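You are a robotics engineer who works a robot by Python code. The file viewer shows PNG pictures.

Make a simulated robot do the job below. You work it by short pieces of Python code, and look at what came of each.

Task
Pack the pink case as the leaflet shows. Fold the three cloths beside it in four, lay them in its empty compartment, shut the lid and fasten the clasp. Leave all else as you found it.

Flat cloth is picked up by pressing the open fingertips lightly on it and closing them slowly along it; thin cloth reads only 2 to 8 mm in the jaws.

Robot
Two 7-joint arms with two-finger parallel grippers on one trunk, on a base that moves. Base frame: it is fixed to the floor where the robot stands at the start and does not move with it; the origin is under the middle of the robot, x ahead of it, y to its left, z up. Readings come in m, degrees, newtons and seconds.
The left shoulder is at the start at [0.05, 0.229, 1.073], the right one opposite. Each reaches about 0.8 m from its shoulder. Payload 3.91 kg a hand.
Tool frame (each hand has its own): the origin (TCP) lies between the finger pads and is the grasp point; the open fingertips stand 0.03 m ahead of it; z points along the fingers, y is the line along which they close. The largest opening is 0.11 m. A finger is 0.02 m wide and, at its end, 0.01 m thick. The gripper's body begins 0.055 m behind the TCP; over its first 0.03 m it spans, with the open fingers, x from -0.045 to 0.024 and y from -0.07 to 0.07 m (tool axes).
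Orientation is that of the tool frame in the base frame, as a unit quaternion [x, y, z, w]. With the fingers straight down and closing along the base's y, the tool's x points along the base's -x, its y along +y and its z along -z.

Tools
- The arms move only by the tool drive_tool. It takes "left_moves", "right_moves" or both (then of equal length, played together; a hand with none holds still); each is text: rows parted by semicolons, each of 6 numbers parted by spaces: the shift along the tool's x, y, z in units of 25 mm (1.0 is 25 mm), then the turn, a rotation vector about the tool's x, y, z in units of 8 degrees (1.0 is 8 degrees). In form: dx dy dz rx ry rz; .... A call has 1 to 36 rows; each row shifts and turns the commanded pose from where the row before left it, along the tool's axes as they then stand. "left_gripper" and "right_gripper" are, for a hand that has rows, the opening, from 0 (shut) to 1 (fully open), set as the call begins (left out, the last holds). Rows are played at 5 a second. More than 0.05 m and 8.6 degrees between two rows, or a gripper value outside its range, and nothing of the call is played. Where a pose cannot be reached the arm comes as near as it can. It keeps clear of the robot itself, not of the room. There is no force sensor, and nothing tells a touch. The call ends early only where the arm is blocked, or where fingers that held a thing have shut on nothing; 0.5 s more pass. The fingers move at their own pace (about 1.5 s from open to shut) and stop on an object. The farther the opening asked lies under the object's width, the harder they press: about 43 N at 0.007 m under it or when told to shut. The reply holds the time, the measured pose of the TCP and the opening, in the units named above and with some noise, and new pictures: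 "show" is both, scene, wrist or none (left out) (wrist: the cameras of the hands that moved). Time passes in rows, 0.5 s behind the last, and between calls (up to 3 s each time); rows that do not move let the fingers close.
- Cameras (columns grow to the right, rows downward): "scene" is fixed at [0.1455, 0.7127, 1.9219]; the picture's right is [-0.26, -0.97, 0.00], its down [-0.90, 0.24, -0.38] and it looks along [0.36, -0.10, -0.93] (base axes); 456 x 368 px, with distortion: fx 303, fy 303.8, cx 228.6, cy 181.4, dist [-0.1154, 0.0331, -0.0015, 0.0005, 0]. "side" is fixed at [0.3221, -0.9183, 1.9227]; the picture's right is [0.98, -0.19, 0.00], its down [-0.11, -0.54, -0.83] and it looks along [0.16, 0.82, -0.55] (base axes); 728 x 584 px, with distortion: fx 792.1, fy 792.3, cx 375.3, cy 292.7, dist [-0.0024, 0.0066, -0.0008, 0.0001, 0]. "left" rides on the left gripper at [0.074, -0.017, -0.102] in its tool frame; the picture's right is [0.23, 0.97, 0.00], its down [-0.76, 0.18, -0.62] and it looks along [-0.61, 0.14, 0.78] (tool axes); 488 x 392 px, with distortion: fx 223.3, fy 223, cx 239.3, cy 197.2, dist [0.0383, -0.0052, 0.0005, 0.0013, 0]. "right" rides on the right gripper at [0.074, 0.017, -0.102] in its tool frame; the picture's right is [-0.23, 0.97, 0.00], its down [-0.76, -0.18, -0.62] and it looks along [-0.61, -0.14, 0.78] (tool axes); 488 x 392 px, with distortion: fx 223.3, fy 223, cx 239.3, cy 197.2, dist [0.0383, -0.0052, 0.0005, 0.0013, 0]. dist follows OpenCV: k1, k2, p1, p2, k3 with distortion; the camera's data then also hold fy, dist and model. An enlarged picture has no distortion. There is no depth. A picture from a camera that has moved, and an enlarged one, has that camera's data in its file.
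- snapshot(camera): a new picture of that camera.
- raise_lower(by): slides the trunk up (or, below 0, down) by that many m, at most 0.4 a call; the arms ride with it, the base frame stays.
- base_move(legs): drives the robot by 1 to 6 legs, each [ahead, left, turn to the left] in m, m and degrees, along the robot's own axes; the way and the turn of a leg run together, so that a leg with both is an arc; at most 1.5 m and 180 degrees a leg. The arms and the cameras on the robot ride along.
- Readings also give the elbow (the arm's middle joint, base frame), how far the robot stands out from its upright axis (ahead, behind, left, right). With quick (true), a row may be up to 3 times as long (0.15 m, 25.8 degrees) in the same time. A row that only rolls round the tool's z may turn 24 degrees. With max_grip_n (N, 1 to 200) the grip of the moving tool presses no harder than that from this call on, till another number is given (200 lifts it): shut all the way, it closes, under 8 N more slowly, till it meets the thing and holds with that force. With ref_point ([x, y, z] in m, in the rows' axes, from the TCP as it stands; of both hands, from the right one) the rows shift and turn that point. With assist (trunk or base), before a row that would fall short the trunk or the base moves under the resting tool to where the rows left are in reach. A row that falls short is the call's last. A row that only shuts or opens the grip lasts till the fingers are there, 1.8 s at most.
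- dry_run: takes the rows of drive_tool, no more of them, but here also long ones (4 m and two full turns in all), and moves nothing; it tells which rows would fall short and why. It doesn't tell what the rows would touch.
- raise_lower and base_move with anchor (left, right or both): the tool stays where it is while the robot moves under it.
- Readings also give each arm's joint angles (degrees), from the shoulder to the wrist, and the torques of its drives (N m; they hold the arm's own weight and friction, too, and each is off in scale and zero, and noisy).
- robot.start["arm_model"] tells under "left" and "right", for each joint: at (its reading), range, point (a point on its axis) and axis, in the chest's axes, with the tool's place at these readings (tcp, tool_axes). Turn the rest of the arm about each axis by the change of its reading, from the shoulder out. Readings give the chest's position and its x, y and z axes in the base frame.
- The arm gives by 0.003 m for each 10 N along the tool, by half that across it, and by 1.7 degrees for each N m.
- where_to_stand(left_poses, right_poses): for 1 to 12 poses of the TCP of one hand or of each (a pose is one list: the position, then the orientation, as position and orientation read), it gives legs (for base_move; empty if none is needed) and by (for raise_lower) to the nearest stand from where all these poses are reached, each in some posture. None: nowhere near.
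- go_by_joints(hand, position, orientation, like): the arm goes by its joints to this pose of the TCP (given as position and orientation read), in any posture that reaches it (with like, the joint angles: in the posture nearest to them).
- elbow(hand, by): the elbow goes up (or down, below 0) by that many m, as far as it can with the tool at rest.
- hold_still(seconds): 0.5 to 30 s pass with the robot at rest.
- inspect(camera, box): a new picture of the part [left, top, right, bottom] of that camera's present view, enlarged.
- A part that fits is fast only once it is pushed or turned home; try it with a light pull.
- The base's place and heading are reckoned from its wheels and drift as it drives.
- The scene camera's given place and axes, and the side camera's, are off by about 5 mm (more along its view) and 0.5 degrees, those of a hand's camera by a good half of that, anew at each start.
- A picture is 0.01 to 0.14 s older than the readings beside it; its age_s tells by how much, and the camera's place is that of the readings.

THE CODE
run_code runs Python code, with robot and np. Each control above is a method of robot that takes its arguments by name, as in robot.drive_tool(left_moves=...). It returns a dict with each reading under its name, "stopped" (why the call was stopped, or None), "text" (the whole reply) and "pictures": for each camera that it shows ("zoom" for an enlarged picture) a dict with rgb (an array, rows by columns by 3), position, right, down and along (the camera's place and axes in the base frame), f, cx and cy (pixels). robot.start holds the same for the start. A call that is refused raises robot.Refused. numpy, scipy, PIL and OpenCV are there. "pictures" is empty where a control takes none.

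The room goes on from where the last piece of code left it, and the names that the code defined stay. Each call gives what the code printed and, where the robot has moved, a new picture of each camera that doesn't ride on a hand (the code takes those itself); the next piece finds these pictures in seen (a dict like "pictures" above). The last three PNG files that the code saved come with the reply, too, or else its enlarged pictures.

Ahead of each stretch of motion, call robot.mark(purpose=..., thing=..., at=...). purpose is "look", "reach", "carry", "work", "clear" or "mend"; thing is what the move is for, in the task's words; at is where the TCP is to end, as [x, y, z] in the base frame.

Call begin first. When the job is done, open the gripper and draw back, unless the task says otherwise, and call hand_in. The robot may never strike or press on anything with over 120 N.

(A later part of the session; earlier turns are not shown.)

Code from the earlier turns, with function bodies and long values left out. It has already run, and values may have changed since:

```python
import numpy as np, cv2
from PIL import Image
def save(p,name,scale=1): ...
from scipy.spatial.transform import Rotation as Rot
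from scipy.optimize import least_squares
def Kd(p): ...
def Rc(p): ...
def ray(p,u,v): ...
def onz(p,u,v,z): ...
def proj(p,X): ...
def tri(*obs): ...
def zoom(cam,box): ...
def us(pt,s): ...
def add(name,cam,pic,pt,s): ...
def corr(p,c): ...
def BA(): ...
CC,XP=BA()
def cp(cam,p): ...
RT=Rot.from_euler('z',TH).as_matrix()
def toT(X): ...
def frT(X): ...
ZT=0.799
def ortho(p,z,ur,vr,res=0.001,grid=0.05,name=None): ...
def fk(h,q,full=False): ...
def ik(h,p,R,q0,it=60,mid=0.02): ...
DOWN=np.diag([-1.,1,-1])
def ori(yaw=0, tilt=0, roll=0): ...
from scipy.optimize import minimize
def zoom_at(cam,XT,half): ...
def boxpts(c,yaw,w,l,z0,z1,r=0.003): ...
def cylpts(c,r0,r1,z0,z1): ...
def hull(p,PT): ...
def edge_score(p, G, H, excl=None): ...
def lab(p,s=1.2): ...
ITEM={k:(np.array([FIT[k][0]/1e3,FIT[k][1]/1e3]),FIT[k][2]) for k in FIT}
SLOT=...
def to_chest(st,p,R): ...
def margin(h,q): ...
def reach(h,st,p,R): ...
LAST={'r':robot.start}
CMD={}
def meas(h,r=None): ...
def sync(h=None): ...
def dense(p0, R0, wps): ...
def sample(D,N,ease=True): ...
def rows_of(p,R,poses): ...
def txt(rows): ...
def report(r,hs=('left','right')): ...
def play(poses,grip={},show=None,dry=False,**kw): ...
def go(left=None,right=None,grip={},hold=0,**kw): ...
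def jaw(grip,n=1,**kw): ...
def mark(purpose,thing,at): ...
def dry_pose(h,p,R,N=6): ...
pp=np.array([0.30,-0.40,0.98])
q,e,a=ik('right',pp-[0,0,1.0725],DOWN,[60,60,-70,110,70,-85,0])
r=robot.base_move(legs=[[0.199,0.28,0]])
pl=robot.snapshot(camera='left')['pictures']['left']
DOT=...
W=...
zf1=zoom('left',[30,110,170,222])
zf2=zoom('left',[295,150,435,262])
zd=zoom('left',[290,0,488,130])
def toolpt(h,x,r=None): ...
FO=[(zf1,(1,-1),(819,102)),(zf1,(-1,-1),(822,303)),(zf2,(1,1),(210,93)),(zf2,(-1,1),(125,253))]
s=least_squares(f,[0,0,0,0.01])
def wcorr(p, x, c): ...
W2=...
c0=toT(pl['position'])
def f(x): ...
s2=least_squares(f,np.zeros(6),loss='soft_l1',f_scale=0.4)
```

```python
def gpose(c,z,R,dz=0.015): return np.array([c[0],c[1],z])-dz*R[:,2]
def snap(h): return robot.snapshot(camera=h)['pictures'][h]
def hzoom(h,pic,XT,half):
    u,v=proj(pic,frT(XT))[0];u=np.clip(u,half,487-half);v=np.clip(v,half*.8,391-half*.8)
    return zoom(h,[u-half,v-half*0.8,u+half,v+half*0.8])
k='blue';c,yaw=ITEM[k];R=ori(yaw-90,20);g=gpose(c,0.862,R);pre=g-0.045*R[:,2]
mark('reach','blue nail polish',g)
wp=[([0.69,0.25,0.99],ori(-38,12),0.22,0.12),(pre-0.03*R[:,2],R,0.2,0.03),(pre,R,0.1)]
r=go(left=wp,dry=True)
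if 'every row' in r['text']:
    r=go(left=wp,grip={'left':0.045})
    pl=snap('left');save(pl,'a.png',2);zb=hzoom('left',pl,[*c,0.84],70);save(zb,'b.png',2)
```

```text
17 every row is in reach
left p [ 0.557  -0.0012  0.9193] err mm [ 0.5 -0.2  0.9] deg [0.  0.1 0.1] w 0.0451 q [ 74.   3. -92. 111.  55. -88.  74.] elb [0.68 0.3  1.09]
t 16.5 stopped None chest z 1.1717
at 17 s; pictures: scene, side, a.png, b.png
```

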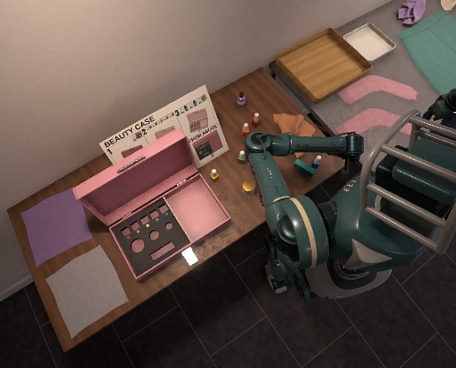

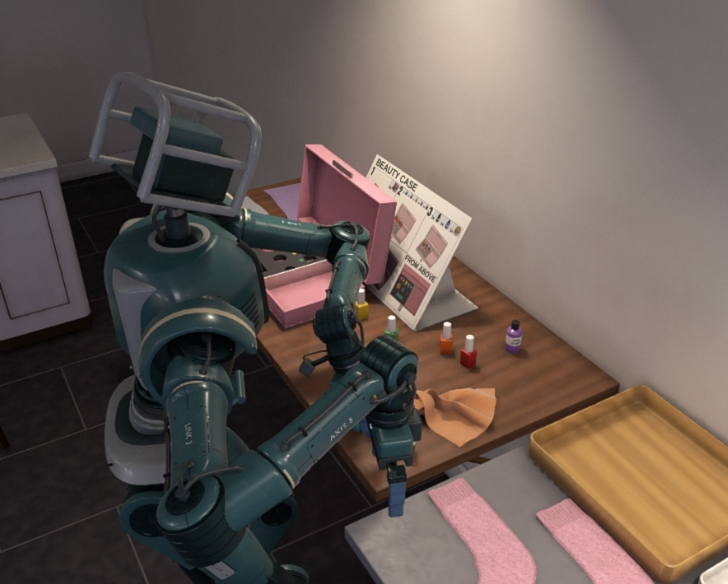

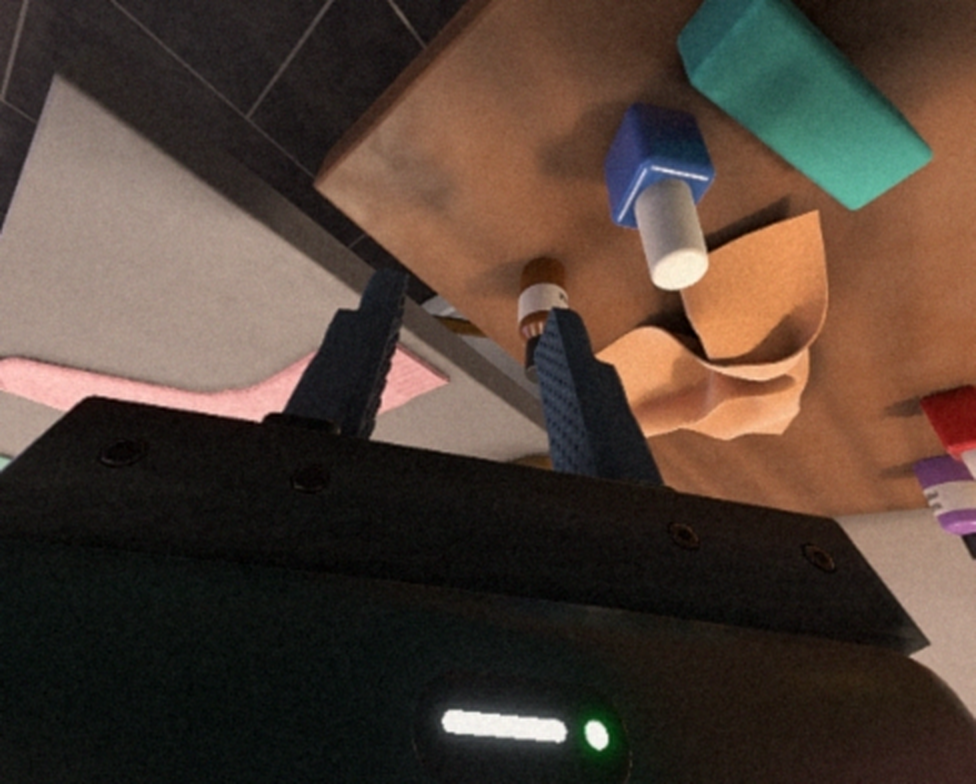

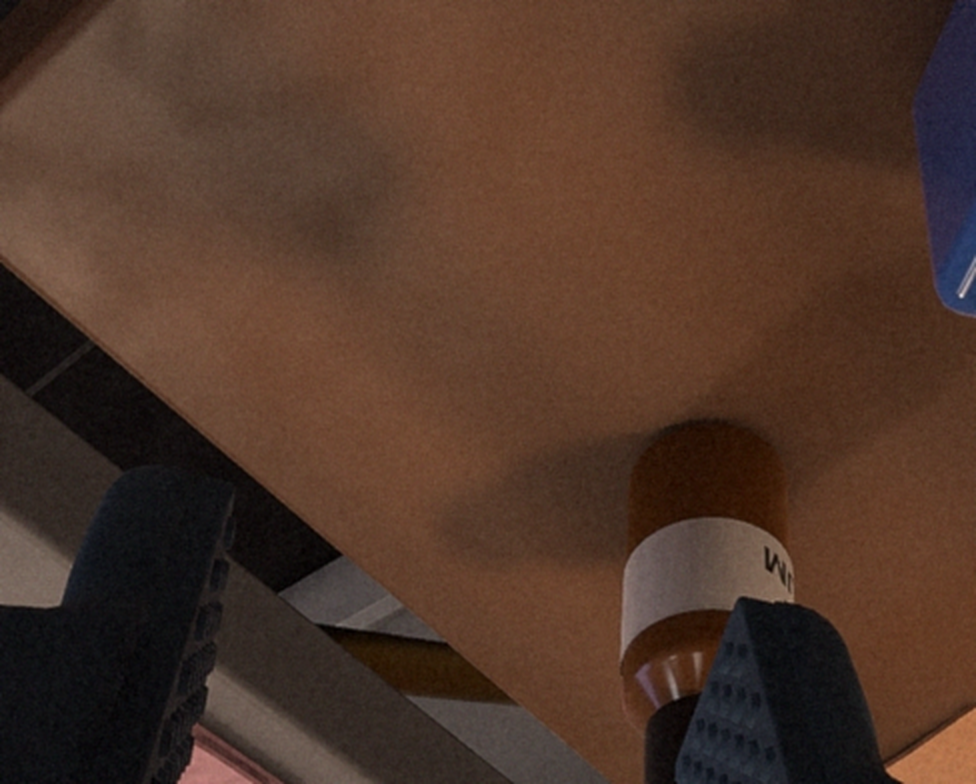

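```python
print(LAST['r']['text'])
print({a:b for a,b in pl.items() if a!='rgb'})
for k in('blue top','brown top','tFR','t2FL','cloth c3','buf c','buf d','sock'): print(k,proj(pl,XP[k])[0]*2+.5)
print(c,ITEM['blue'])
pl2=snap('left');save(pl2,'a.png',2);print({a:b for a,b in pl2.items() if a!='rgb'})
zs=zoom('scene',[270,110,380,200]);save(zs,'b.png',2)
print(proj(cp('scene',zs),frT([toolpt('left',[0,s*0.0225,0.03]) for s in(-1,1)]+[toolpt('left',[0,0,-0.19])]))*2)
```

```text
t: 16.5
left_position: [0.5274, 0.1793, 0.9193]
left_orientation: [0.286, 0.942, -0.051, 0.165]
left_grip_width: 0.0451
left_joint angles: [73.9, 2.9, -91.5, 111.0, 55.0, -88.0, 73.9]
left_joint torques: [9.11, -1.9, 6.11, 2.71, -0.39, 0.11, -0.11]
left_elbow: [0.5479, 0.5069, 1.0851]
right_position: [0.4982, -0.1185, 1.0802]
right_orientation: [0.003, 1.0, 0.001, -0.001]
right_grip_width: 0.1099
right_joint angles: [74.7, 93.9, -54.6, 124.5, 102.8, -105.9, 32.8]
right_joint torques: [3.87, 3.76, 5.95, -0.05, 0.08, -0.03, -0.07]
right_elbow: [0.2461, -0.2571, 1.1839]
left joints allow a turn about the tool's z of: [260.0, -140.0]
trunk travel left (down, up): [-0.392, 0.111]
robot x, y, heading: [0.1995, 0.2785, -0.1]
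stands out: [0.41, 0.3, 0.3, 0.6]
chest position: [0.1992, 0.283, 1.1717]
chest axes: [[1.0, -0.0035, 0.0], [0.0035, 1.0, 0.0], [0.0, 0.0, 1.0]]
{'position': array([0.4315, 0.2243, 0.9905]), 'right': array([ 0.3639,  0.9279, -0.0807]), 'down': array([ 0.5188, -0.13  ,  0.8449]), 'along': array([ 0.7735, -0.3494, -0.5287]), 'f': 223.3, 'cx': 239.3, 'cy': 197.2, 'fy': 223.0, 'dist': array([ 0.0383, -0.0052,  0.0005,  0.0013,  0.    ]), 'model': 'radial', 'age_s': 0.041}
blue top [475.9048 311.7283]
brown top [550.3246 382.7675]
tFR [323.8936 199.008 ]
t2FL [77.0752 91.245 ]
cloth c3 [821.1068 221.6038]
buf c [939.6137 170.019 ]
buf d [859.5642 222.0115]
sock [374.2734 335.5367]
[ 0.569  -0.0174] (array([ 0.569 , -0.0174]), np.float64(37.20168812594389))
{'position': array([0.4314, 0.2244, 0.9906]), 'right': array([ 0.3639,  0.9279, -0.0813]), 'down': array([ 0.519 , -0.1295,  0.8449]), 'along': array([ 0.7734, -0.3497, -0.5286]), 'f': 223.3, 'cx': 239.3, 'cy': 197.2, 'fy': 223.0, 'dist': array([ 0.0383, -0.0052,  0.0005,  0.0013,  0.    ]), 'model': 'radial', 'age_s': 0.04}
[[587.8042 391.8088]
 [495.3831 364.6648]
 [680.784  300.9143]]
at 17 s; pictures: a.png, b.png
```

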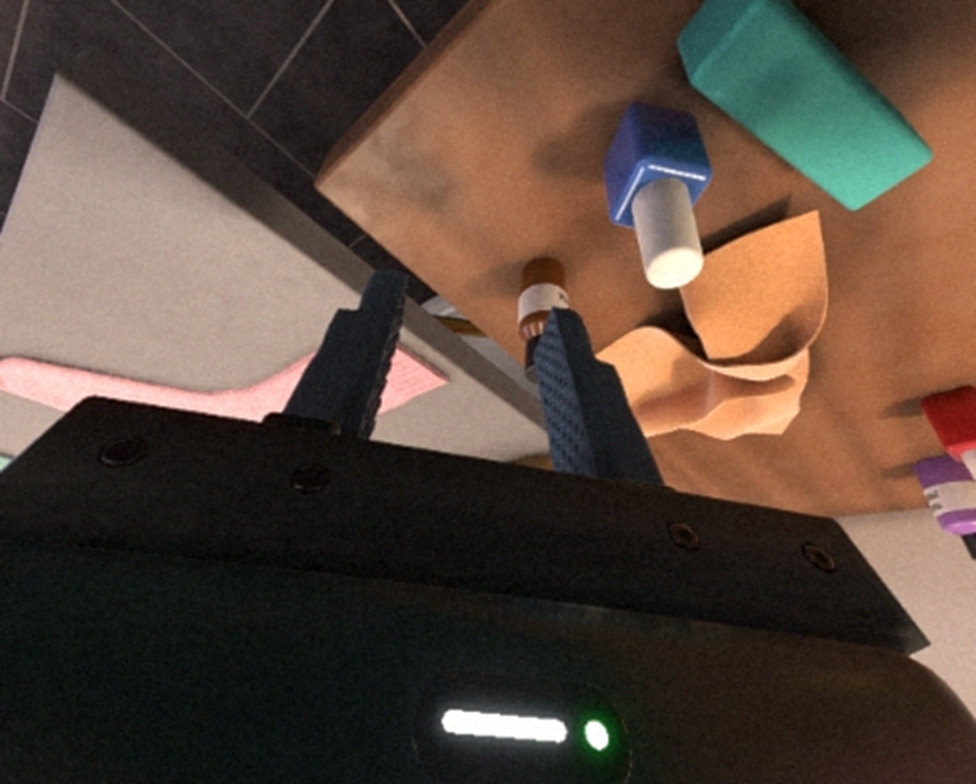

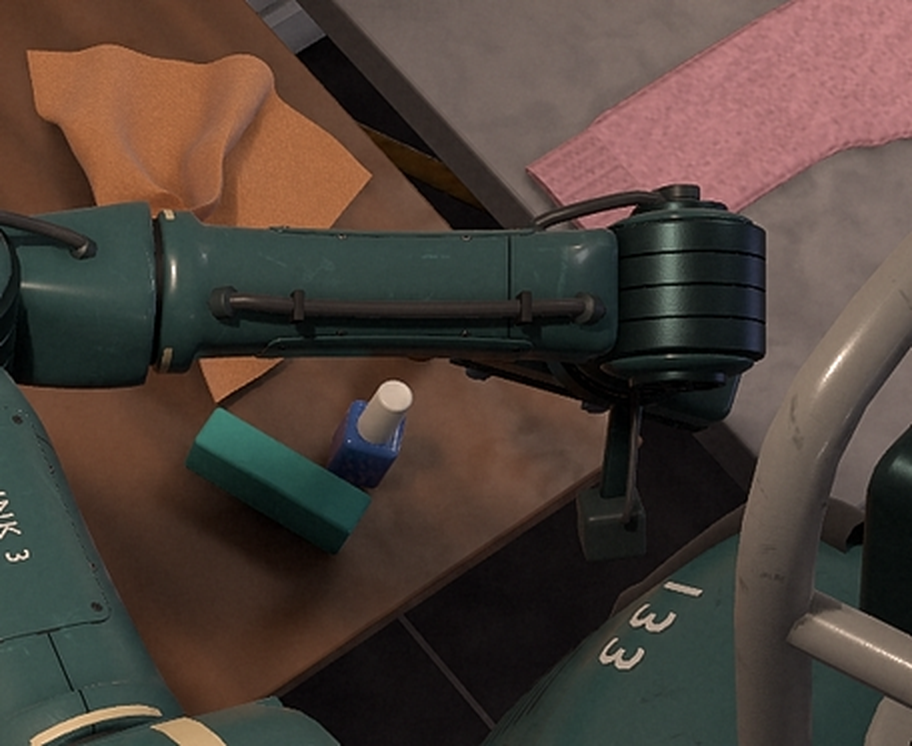

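```python
def fit_polish(pics,c,yaw=None,z0=None,free_z=False,w=0.0273,cap=True):
    z0=ZT if z0 is None else z0;G=[lab(p) for p in pics]
    def sc(x):
        z=x[3]/1e3 if free_z else z0;s=0
        for p,g in zip(pics,G):
            s-=edge_score(p,g,hull(p,boxpts(x[:2]/1e3,x[2],w,w,z,z+0.041)))
            if cap: s-=0.6*edge_score(p,g,hull(p,cylpts(x[:2]/1e3,0.0091,0.0078,z+0.041,z+0.0762)))
        return s
    cand=[[c[0]*1e3+a,c[1]*1e3+b,y,z0*1e3] for a in np.arange(-4,4.1,1) for b in np.arange(-4,4.1,1) for y in([yaw] if yaw is not None else range(-45,45,10))]
    x0=np.array(min(cand,key=lambda x:sc(np.array(x))));n=4 if free_z else 3;x0=x0[:n]
    for it in range(2):
        s=minimize(sc,x0,method='Nelder-Mead',options=dict(initial_simplex=np.vstack([x0,x0+np.diag([.7,.7,3,1.][:n])]),maxfev=300,xatol=0.03,fatol=1e-4));x0=s.x
    x=s.x;z=x[3]/1e3 if free_z else z0
    ims=[draw(p,[hull(p,boxpts(x[:2]/1e3,x[2],w,w,z,z+0.041)),hull(p,cylpts(x[:2]/1e3,0.0091,0.0078,z+0.041,z+0.0762))]) for p in pics]
    return x[:2]/1e3,x[2],z,-s.fun,ims
def draw(p,Hs,s=2,closed=True):
    im=cv2.resize(p['rgb'],None,fx=s,fy=s,interpolation=cv2.INTER_CUBIC)
    for H in Hs: cv2.polylines(im,[np.round((np.array(H)+.5)*s-.5).astype('i4')],closed,(0,255,255),1)
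    return im
def sv(im,n): Image.fromarray(im).save(n)
pl=snap('left');c=toT(onz(pl,*us((675,266),2),0.8755))[:2];print(c)
zb=hzoom('left',pl,[*c,0.84],70);zs=zoom_at('scene',[*c,0.835],25)
a=fit_polish([zb],c);print(a[:4]);b=fit_polish([zs],c);print(b[:4]);sv(a[4][0],'a.png');sv(b[4][0],'b.png')
print(robot.snapshot(camera='left')['text'][:40])
```

```text
[0.5908 0.0485]
(array([0.5926, 0.047 ]), np.float64(39.25737314300238), 0.799, np.float64(5.84146785736084))
(array([0.5993, 0.0462]), np.float64(38.74706753870109), 0.799, np.float64(6.796273231506348))
taken
at 17 s; pictures: a.png, b.png
```

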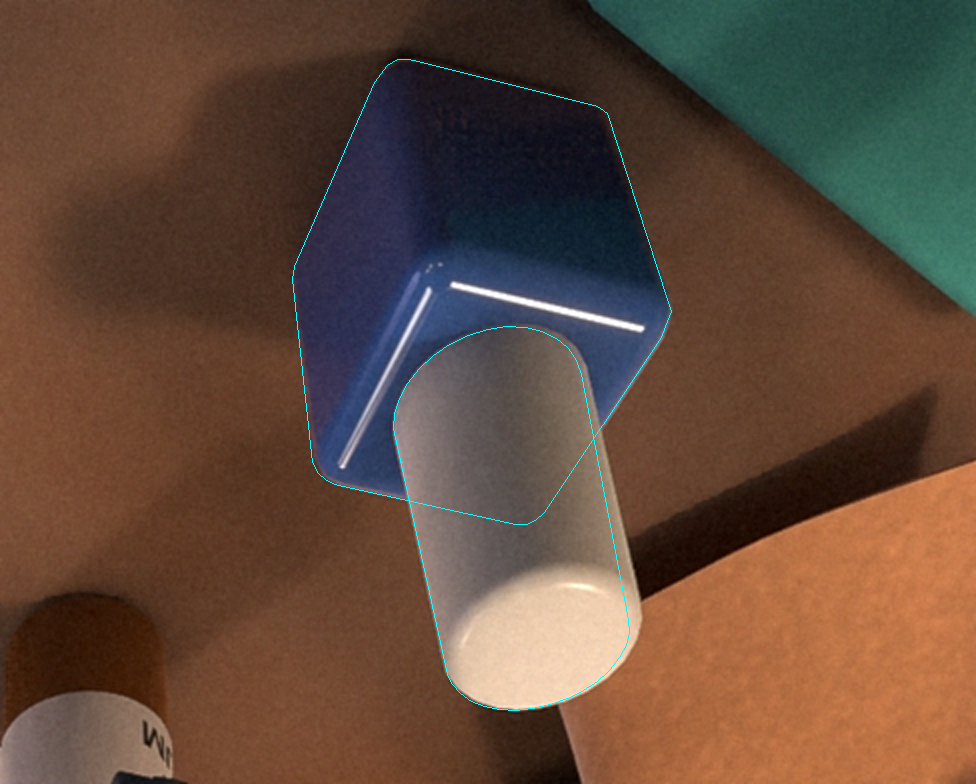

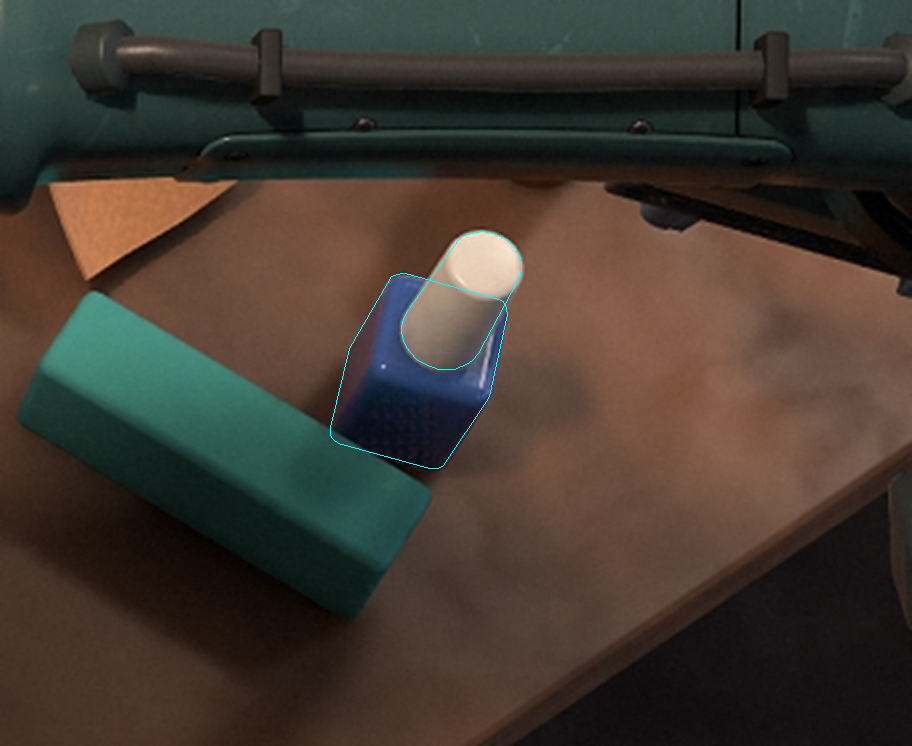

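```python
zg=zoom('left',[170,110,320,230]);save(zg,'a.png',2)
zh=zoom('left',[320,0,488,135]);save(zh,'b.png',2)
zi=zoom('left',[10,10,190,155]);save(zi,'c.png',2)
POSE1=meas('left')
```

```text
at 17 s; pictures: a.png, b.png, c.png
```

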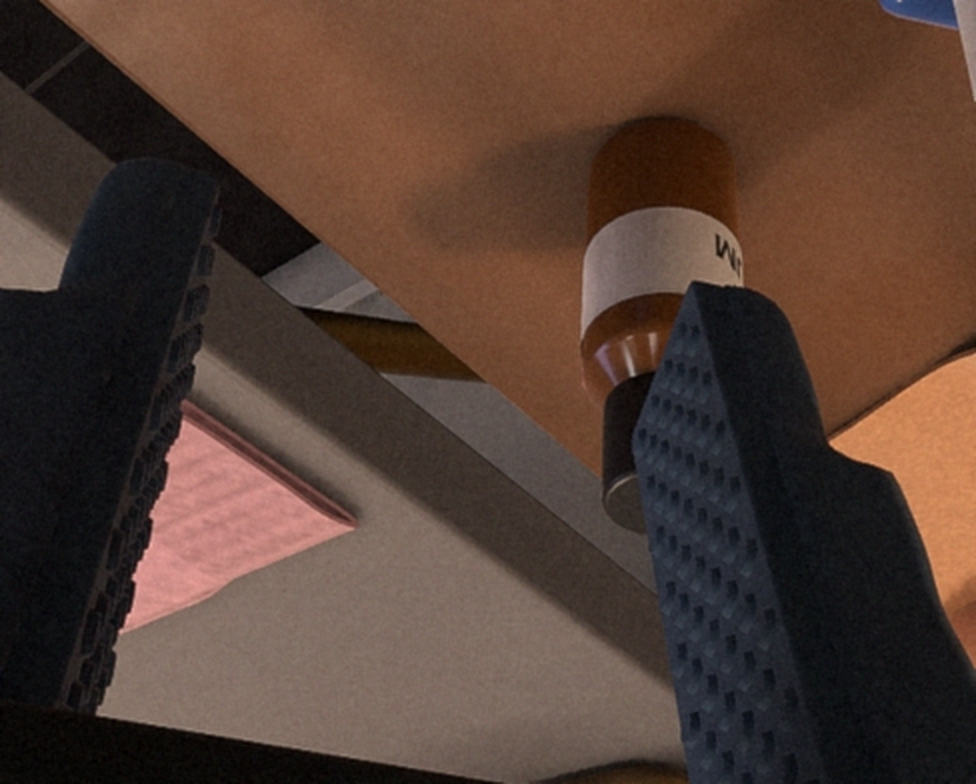

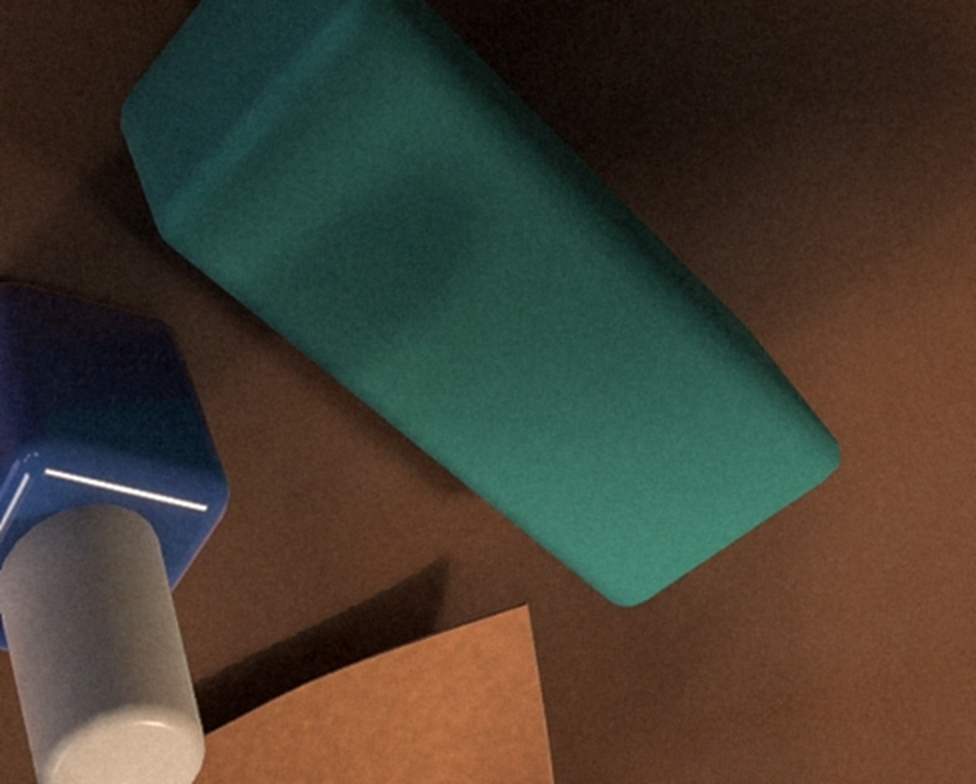

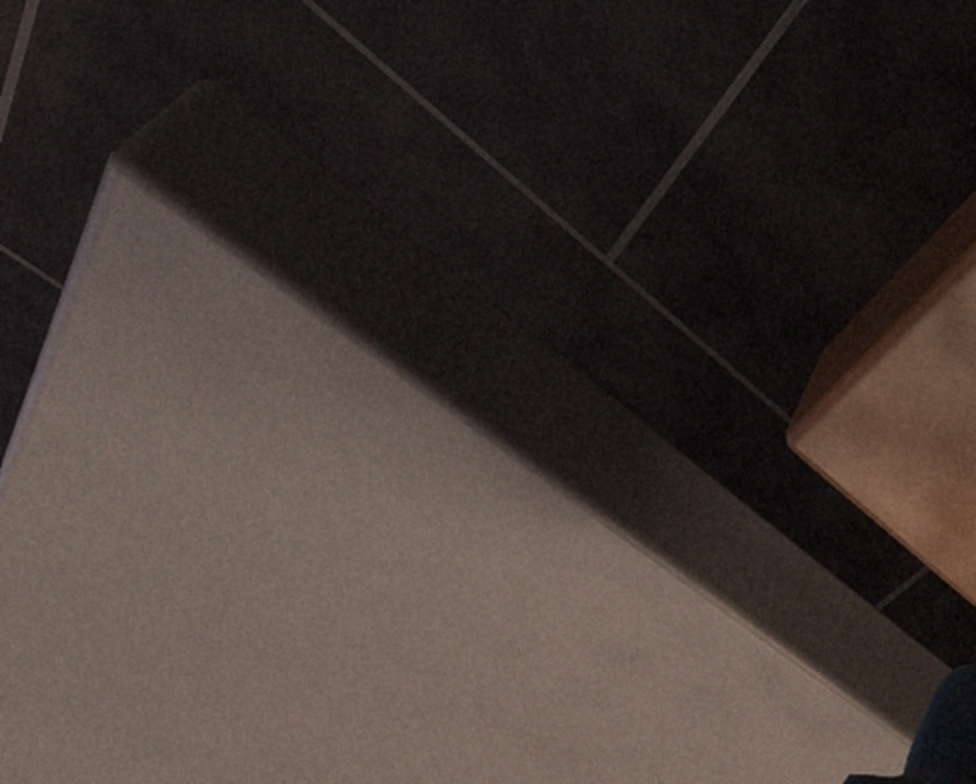

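```python
# nominal camera in the tool frame
def cam_in_tool(p,pose): return pose[1].T@(toT(p['position'])-pose[0]),pose[1].T@RT.T@Rc(p)
CT={'left':cam_in_tool(pl,POSE1)};print(CT['left'][0],CT['left'][1].T)
CT['right']=cam_in_tool(robot.start['pictures']['right'],meas('right',robot.start))
def tool_of(p,h):
    R=RT.T@Rc(p)@CT[h][1].T;return toT(p['position'])-R@CT[h][0],R
def tproj(p,h,X):
    t,R=tool_of(p,h);return proj(p,frT(t+np.atleast_2d(X)@R.T))
FO2=[(z,sx,sy,0.1099,us(uv,2)) for z,(sx,sy),uv in FO]+[(zg,1,-1,0.0451,us((218,180),2)),(zg,1,1,0.0451,us((692,282),2)),(zg,-1,1,0.0451,us((633,430),2))]
V2=[(zi,toT(XP['t2FL']),us((114,158),2)),(zi,toT(XP['tFR']),us((791,438),2)),(zh,toT(XP['cloth c3']),us((527,603),2)),(zh,toT(XP['buf c']),us((843,458),2)),(zh,toT(XP['buf d']),us((627,611),2)),(zg,toT(onz(cp('scene',zs),0,0,0.8))*0+toT(XP['brown top']),us((632,503),2))]
VIEWS=[W2,V2]
def mcorr(p,h,m):
    t,R=tool_of(p,h);q=dict(p);q['position']=frT(t+R@(CT[h][0]+m[:3]));q['right'],q['down'],q['along']=(RT@R@Rot.from_rotvec(m[3:]).as_matrix()@CT[h][1]).T;return q
def calib():
    n=len(VIEWS)
    def f(x):
        m=x[:6];dl,tz,fw=x[6:9];b=x[9:12];r=list(m[:3]/0.003)+list(m[3:]/0.006)+[(dl-0.001)/0.001,(tz-0.03)/0.0015,(fw-0.01)/0.001]+list(b/[0.006,0.006,0.01])
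        for z,sx,sy,w,uv in FO2:
            t,R=tool_of(z,'left');r+=list((proj(mcorr(z,'left',m),frT(t+R@[sx*fw,sy*(w/2+dl),tz]))[0]-uv)*223/z['f']/0.4)
        for i,V in enumerate(VIEWS):
            e=x[12+6*i:18+6*i];r+=list(e[:3]/0.002)+list(e[3:]/0.005)
            for p,X,uv in V:
                q=wcorr(mcorr(p,'left',m),e,tool_of(p,'left')[0]);q=wcorr(q,np.r_[b[0],b[1],0,0,0,b[2]],[0.28,0.2,0])
                r+=list((proj(q,frT(X))[0]-uv)*223/p['f']/0.7)
        return np.array(r)
    s=least_squares(f,np.r_[np.zeros(6),0.001,0.03,0.01,np.zeros(3+6*n)],loss='soft_l1',x_scale=0.001);x=s.x
    print('mount',x[:3]*1e3,np.degrees(x[3:6]),'pad',x[6:9],'base',x[9:11]*1e3,np.degrees(x[11]))
    for i in range(n): print(i,x[12+6*i:15+6*i]*1e3,np.degrees(x[15+6*i:18+6*i]))
    print(s.fun.round(1));return x
xc=calib();MC={'left':xc[:6],'right':np.zeros(6)}
def hc(p,h='left'): return mcorr(p,h,MC[h])
a=fit_polish([hc(zb)],[0.595,0.047],39,free_z=True);print(a[:4]);sv(a[4][0],'a.png')
```

```text
[ 0.0743 -0.016  -0.1027] [[ 0.228   0.9737  0.0022]
 [-0.761   0.1796 -0.6234]
 [-0.6074  0.1405  0.7819]]
mount [-3.6101  1.7663  0.3659] [ 0.2378 -0.1686  0.0282] pad [0.0011 0.0286 0.0095] base [-0.3195 -1.5018] 0.485641893135348
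0 [-1.7992 -2.7312  2.1052] [-0.1332  0.0563  0.0992]
1 [1.7124 2.1116 0.0579] [ 0.0306 -0.1382 -0.1444]
[-1.2  0.6  0.1  0.7 -0.5  0.1  0.1 -0.9 -0.5 -0.1 -0.3  0.8 -0.2  1.3  0.  -0.3 -0.6  0.1 -0.4 -0.5  0.2 -1.1  0.3 -0.3  0.6  2.9 -0.9 -1.4  1.1 -0.5  0.2
  0.3 -0.3 -0.3 -0.6 -0.1 -0.2 -0.  -0.2  0.8  0.2  2.6  0.6 -0.8  0.3 -0.5  0.3 -0.1 -0.1  0.1 -0.1  0.5 -0.7 -1.2  0.9  1.1  0.   0.1 -0.5 -0.5  0.5 -0.9
 -2.8  1.1 -1.6  0.9  0.6  0.2 -0.  -0.9  5.  -0.2]
(array([0.5957, 0.0445]), np.float64(38.97335262042294), np.float64(0.80007906653409), np.float64(5.730959892272949))
at 17 s; pictures: a.png
```

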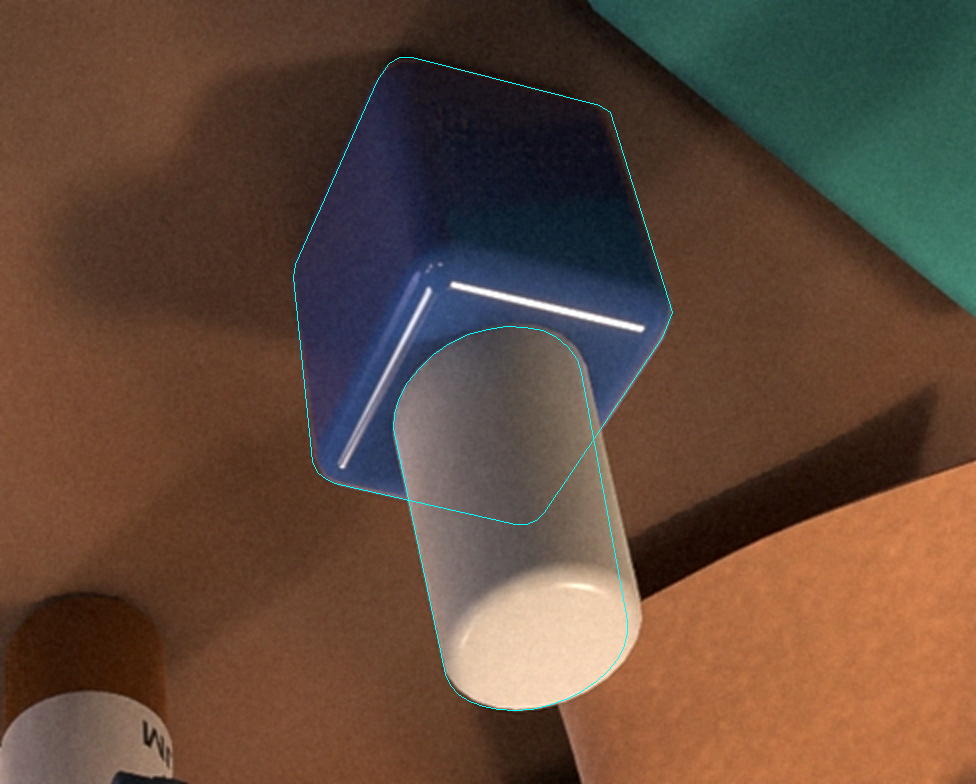

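```python
print(cam_in_tool(robot.start['pictures']['left'],meas('left',robot.start))[0],CT['right'][0])
CT['left']=cam_in_tool(robot.start['pictures']['left'],meas('left',robot.start));xc=calib();MC['left']=xc[:6]
c,yaw,z,_,_=fit_polish([hc(zb)],[0.595,0.046],39,free_z=True);print(c,yaw,z)
R=ori(yaw-90,20);g=gpose(c,0.862,R)
mark('reach','blue nail polish',g)
r=go(left=[(g-0.045*R[:,2],R,0.12,0.012),(g,R,0.07)])
pl=snap('left');zb=hzoom('left',pl,[*c,0.84],70)
a=fit_polish([hc(zb)],c,yaw,free_z=True);print(a[:4]);sv(a[4][0],'a.png')
```

```text
[ 0.074  -0.0158 -0.102 ] [ 0.0753  0.0175 -0.1034]
mount [-3.3954  1.6822  0.1091] [ 0.2447 -0.1686 -0.0114] pad [0.001  0.0291 0.0095] base [-0.1389 -1.4683] 0.4583674164290195
0 [-1.9038 -2.5713  1.8533] [-0.1261  0.058   0.0882]
1 [ 1.8606  2.0174 -0.0994] [ 0.0365 -0.1478 -0.1533]
[-1.1  0.6  0.   0.7 -0.5 -0.   0.  -0.6 -0.5 -0.  -0.2  0.8 -0.2  1.4  0.  -0.3 -0.6  0.  -0.3 -0.5  0.2 -1.1  0.3 -0.3  0.5  2.9 -1.  -1.3  0.9 -0.4  0.2
  0.3 -0.3 -0.3 -0.6 -0.1 -0.2 -0.  -0.2  0.8  0.2  2.6  0.6 -0.8  0.3 -0.5  0.3 -0.1 -0.1  0.1 -0.1  0.5 -0.7 -1.2  0.9  1.  -0.   0.1 -0.5 -0.5  0.6 -0.9
 -2.8  1.1 -1.6  0.9  0.6  0.3 -0.  -0.9  5.  -0.2]
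[0.5954 0.0447] 38.9929070974244 0.8002389693620244
left p [0.5929 0.0487 0.8769] err mm [ 0.7 -0.   0.8] deg [ 0.2 -0.3  0.1] w 0.0451 q [ 70.  14. -96. 116.  49. -83.  72.] elb [0.69 0.36 1.07]
t 18.4 stopped None chest z 1.1731
(array([0.5948, 0.0467]), np.float64(39.90843299605226), np.float64(0.8007424590919591), np.float64(5.096276760101318))
at 18 s; pictures: scene, side, a.png
```

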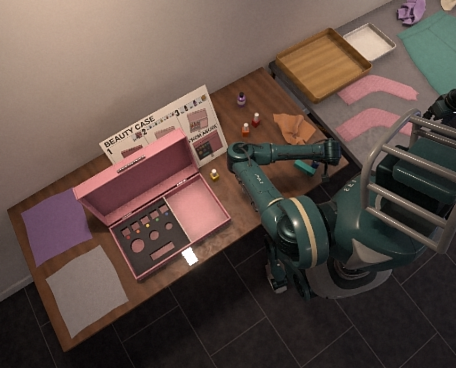

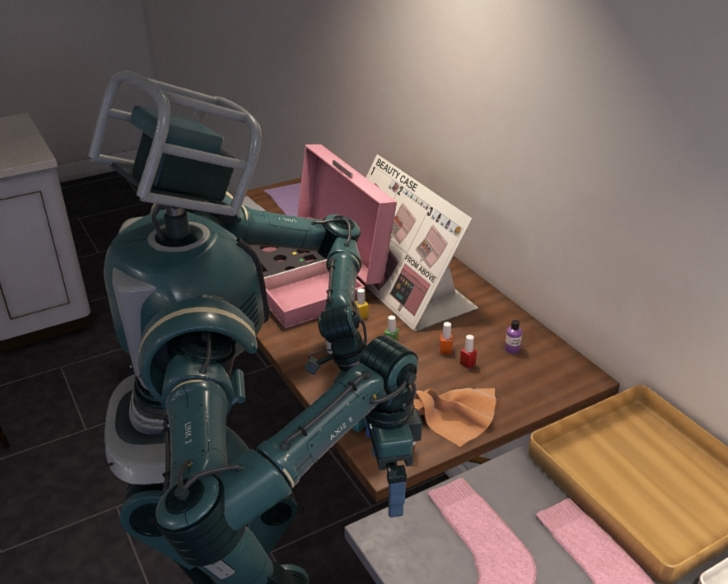

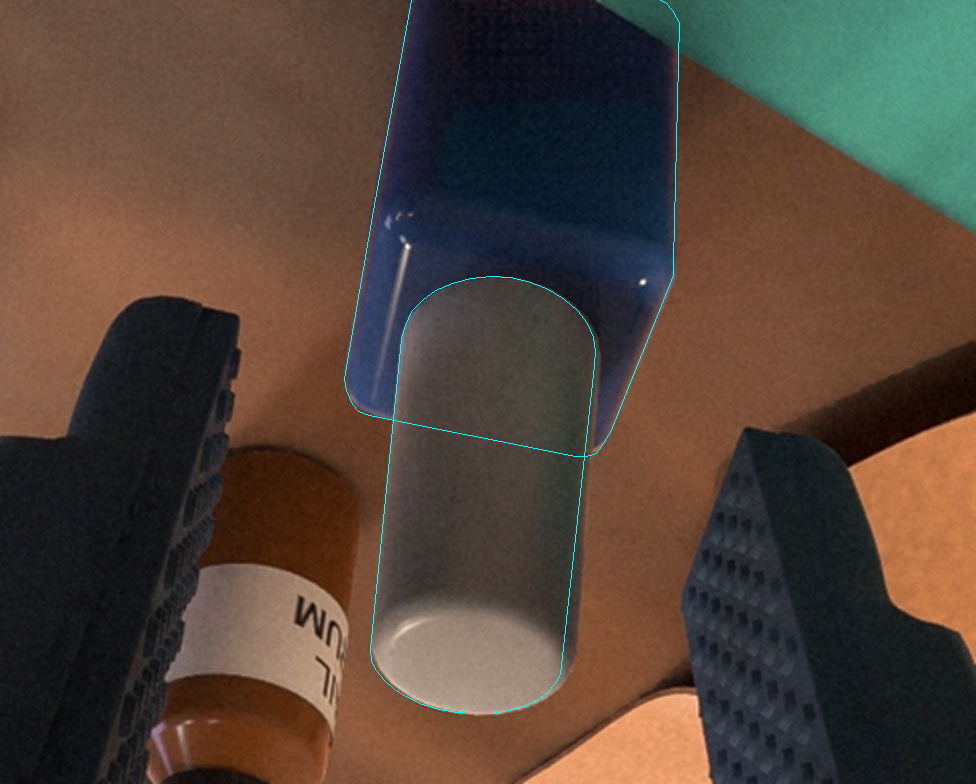

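```python
r=jaw({'left':0},max_grip_n=18)
g0,R0=CMD['left'];Rp=ori(0,20);k='blue'
hov=gpose(SLOT[k],0.862+0.058,Rp)
mark('carry','blue nail polish',gpose(SLOT[k],0.868,Rp))
wp=[(g0+[0,0,0.075],R0,0.12,0.035),([0.68,0.27,0.965],ori(-25,20),0.22,0.12),(hov+[-0.01,-0.03,0.02],Rp,0.22,0.03),(hov,Rp,0.1)]
r=go(left=wp,dry=True)
if 'every row' in r['text']:
    r=go(left=wp)
    pl=snap('left');save(pl,'a.png',2);zb=zoom('left',[130,0,370,192]);save(zb,'b.png',2)
```

```text
left p [0.5928 0.0487 0.877 ] err mm [ 0.6 -0.   0.9] deg [-0.3  0.  -0. ] w 0.0173 q [ 70.  15. -96. 116.  49. -82.  72.] elb [0.69 0.37 1.07]
t 20.6 stopped None chest z 1.1731
20 every row is in reach
left p [0.769  0.6544 0.9339] err mm [ 0.2  0.4 -0.2] deg [ 0.1 -0.2 -0.2] w 0.0173 q [ 74. 110. -90. 106.  84. -54.  18.] elb [0.42 0.71 1.2 ]
t 25.1 stopped None chest z 1.175
at 25 s; pictures: scene, side, a.png, b.png
```

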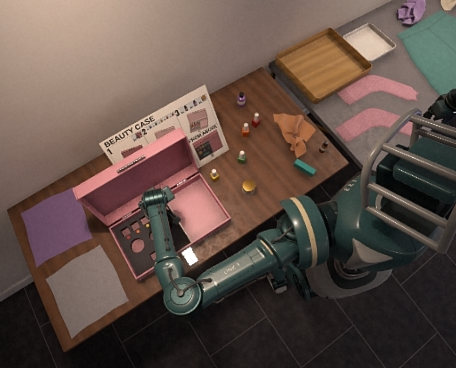

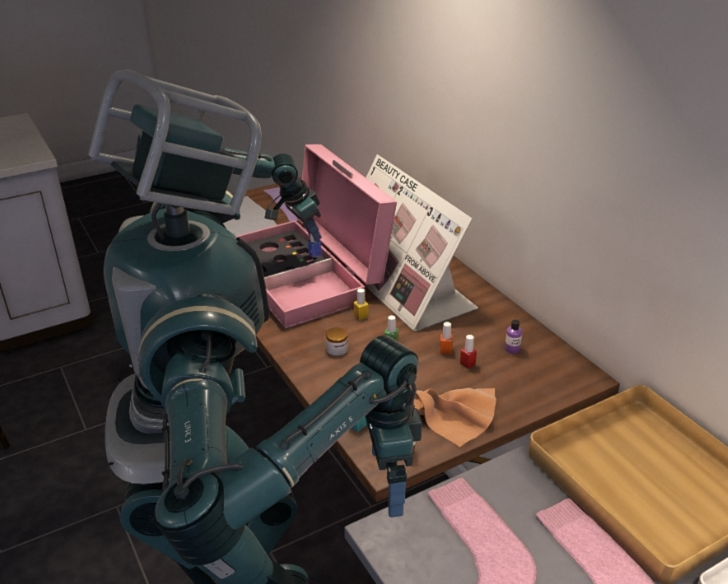

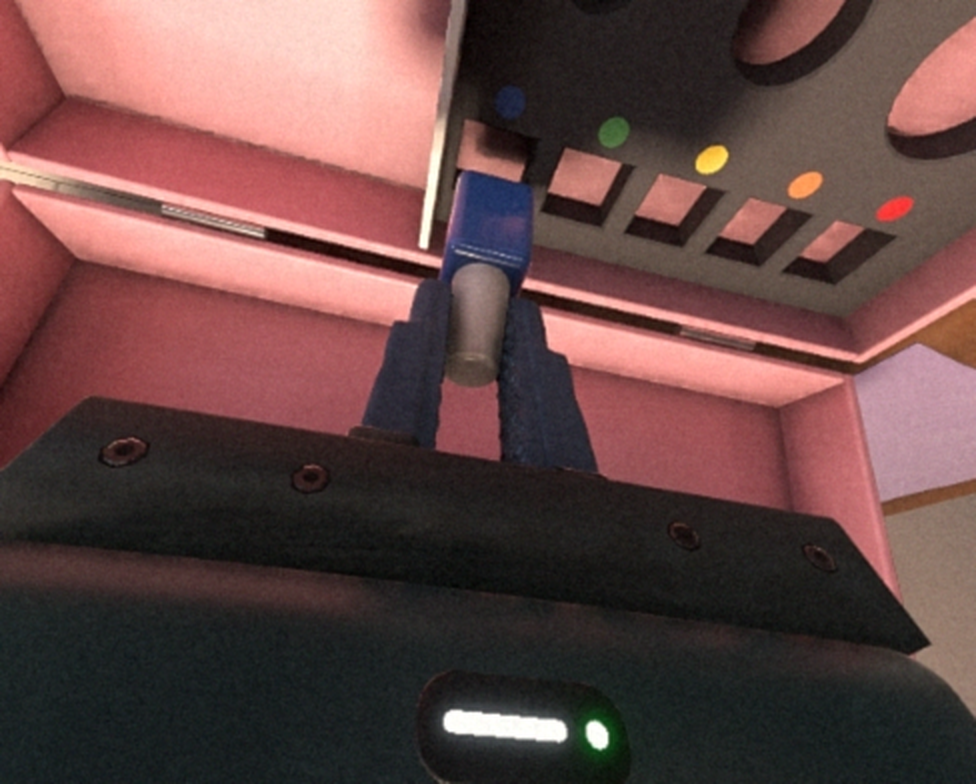

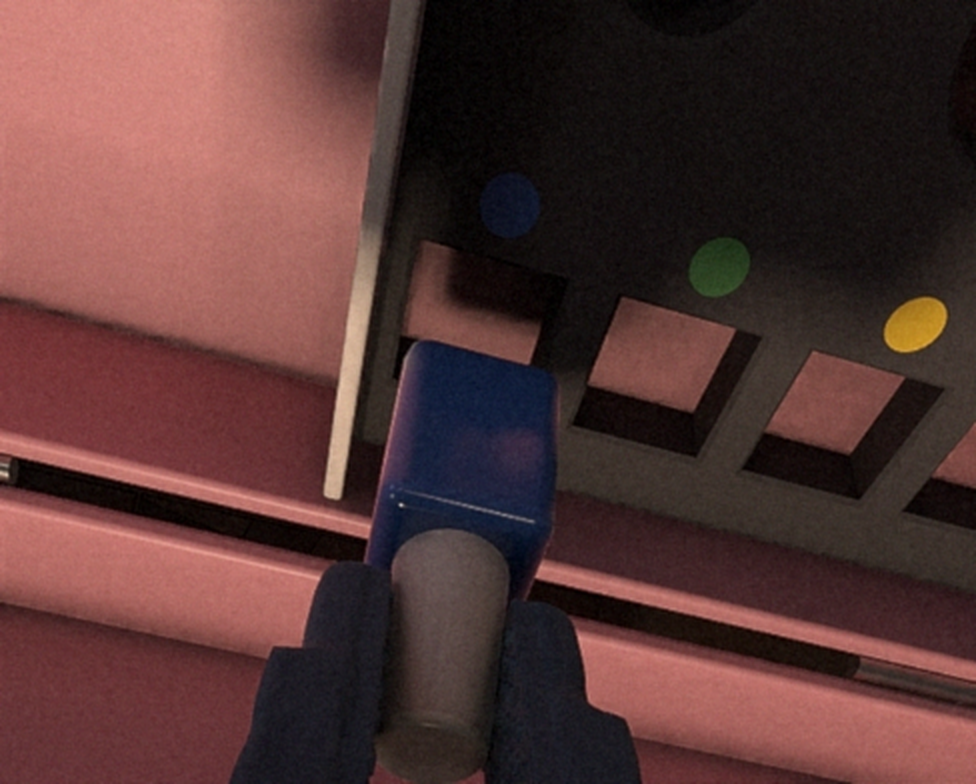

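```python
from scipy.ndimage import map_coordinates as mcd
ZF=0.825
def circ(c,r,z,n=28):
    a=np.linspace(0,2*np.pi,n,endpoint=False);N=np.c_[np.cos(a),np.sin(a),0*a];return np.array([c[0],c[1],z])+r*N,N
def rect(c,a,b,z,n=10):
    P=[];N=[]
    for t in np.linspace(-.8,.8,n):
        for s in(-1,1):
            P+=[[c[0]+s*a/2,c[1]+t*b/2,z],[c[0]+t*a/2,c[1]+s*b/2,z]];N+=[[s,0,0],[0,s,0]]
    return np.array(P),np.array(N,float)
SLOT.update({k:(0.7742,DOT[k][1]-0.0005) for k in DOT})
HOLE={'jar':0.0515,'purple':0.036,'brown':0.027}
def case_model(skip=()):
    M=[circ(DOT[k],0.0055,ZF,20) for k in DOT]
    M+=[rect(SLOT[k],0.0305,0.0305,ZF-0.0004) for k in DOT if k not in skip]
    M+=[circ(SLOT[k],HOLE[k]/2,ZF-0.0004,36) for k in HOLE if k not in skip]
    if 'buffer' not in skip: M+=[rect(SLOT['buffer'],0.028,0.0925,ZF-0.0004,16)]
    return M
def llab(p,s=1.0):
    x=cv2.GaussianBlur(p['rgb'].astype('f4'),(0,0),s);return 40*np.log(x+12)
def escore(p,G,P,N,d=1.2):
    a=proj(p,frT(P));t=proj(p,frT(P+0.001*np.c_[-N[:,1],N[:,0],N[:,2]]))-a;t/=np.linalg.norm(t,axis=1)[:,None]+1e-9;n=np.c_[t[:,1],-t[:,0]]
    f=lambda Q:np.stack([mcd(G[...,k],[Q[:,1],Q[:,0]],order=1,mode='nearest') for k in range(3)],1)
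    ok=(a[:,0]>2)&(a[:,1]>2)&(a[:,0]<G.shape[1]-3)&(a[:,1]<G.shape[0]-3)
    return (np.sqrt(np.linalg.norm(f(a+d*n)-f(a-d*n),axis=1)+1)*ok+1.5*~ok).sum()
def fit_case(pics,skip=(),x0=None):
    M=case_model(skip);P=np.vstack([m[0] for m in M]);N=np.vstack([m[1] for m in M]);c0=tool_of(pics[0],'left')[0]
    def mk(s,d):
        G=[llab(p,s) for p in pics]
        return lambda x:-sum(escore(wcorr(p,np.r_[x[:3]/1e3,np.radians(x[3:])],c0),g,P,N,d) for p,g in zip(pics,G))+1.0*(x[3]**2+x[4]**2)/0.3**2+0.3*x[2]**2/4
    f=mk(2.5,3);x0=min([np.array([a,b,z,0,0,0.4]) for a in np.arange(-8,8.1,2) for b in np.arange(-8,8.1,2) for z in(0,2.)],key=f) if x0 is None else x0
    for f,st in((f,1),(mk(1.0,1.2),0.4),(mk(1.0,1.2),0.2)):
        x0=minimize(f,x0,method='Nelder-Mead',options=dict(initial_simplex=np.vstack([x0,x0+st*np.diag([1,1,1,.3,.3,.5])]),maxfev=400,xatol=0.02,fatol=1e-3)).x
    x=np.r_[x0[:3]/1e3,np.radians(x0[3:])];return x,c0
def case_draw(p,skip=(),im=None):
    im=draw(p,[]) if im is None else im
    for P,N in case_model(skip):
        for a in proj(p,frT(P)): cv2.circle(im,tuple(np.round((a+.5)*2-.5).astype(int).tolist()),1,(0,255,0),-1)
    return im
def polish_pts(): return [boxpts((0,0),0,0.0273,0.0273,0,0.041),cylpts((0,0),0.0094,0.0084,0.041,0.0758)]
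def fit_held(p,parts,wts,base,yaw,free_yaw=True):
    # base: bottom centre; fits shift, yaw and the swing about the closing axis
    G=lab(p);t,R=tool_of(p,'left');ay=R[:,1]
    def place(x,P): return np.array(base)+x[:3]/1e3+P@(Rot.from_rotvec(ay*np.radians(x[4]))*Rot.from_euler('z',yaw+x[3],degrees=True)).as_matrix().T
    def f(x): return -sum(w*edge_score(p,G,hull(p,place(x,P))) for P,w in zip(parts,wts))+0.01*x[4]**2+0.01*x[2]**2+(0 if free_yaw else x[3]**2)
    x0=min([np.array([a,b,0,0,0.]) for a in np.arange(-4,4.1,1) for b in np.arange(-4,4.1,1)],key=f)
    for it in range(3): x0=minimize(f,x0,method='Nelder-Mead',options=dict(initial_simplex=np.vstack([x0,x0+np.diag([.7,.7,.7,2,1.])]),maxfev=300,xatol=0.02,fatol=1e-4)).x
    return np.array(base)+x0[:3]/1e3,yaw+x0[3],x0[4],draw(p,[hull(p,place(x0,P)) for P in parts])
zb2=zoom('left',[280,0,488,166]);zb=zoom('left',[140,30,350,198])
x,c0=fit_case([hc(zb),hc(zb2)],skip=('blue',));print('true-told',x[:3]*1e3,np.degrees(x[3:]))
p1=wcorr(hc(zb),x,c0);p2=wcorr(hc(zb2),x,c0)
b,yw,sw,im=fit_held(p1,polish_pts(),[1,0.6],np.r_[SLOT['blue'],0.857]+x[:3],0);print(b,yw,sw,'to slot mm',(np.array(SLOT['blue'])-b[:2])*1e3)
sv(case_draw(p1,im=im),'a.png');sv(case_draw(p2),'b.png')
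```

```text
true-told [-5.1305  0.3153  1.9722] [-0.6864 -0.142   0.4659]
[0.769  0.6545 0.8587] 2.656104129123805 -0.09390006734140534 to slot mm [ 5.153  -0.5938]
at 25 s; pictures: a.png, b.png
```

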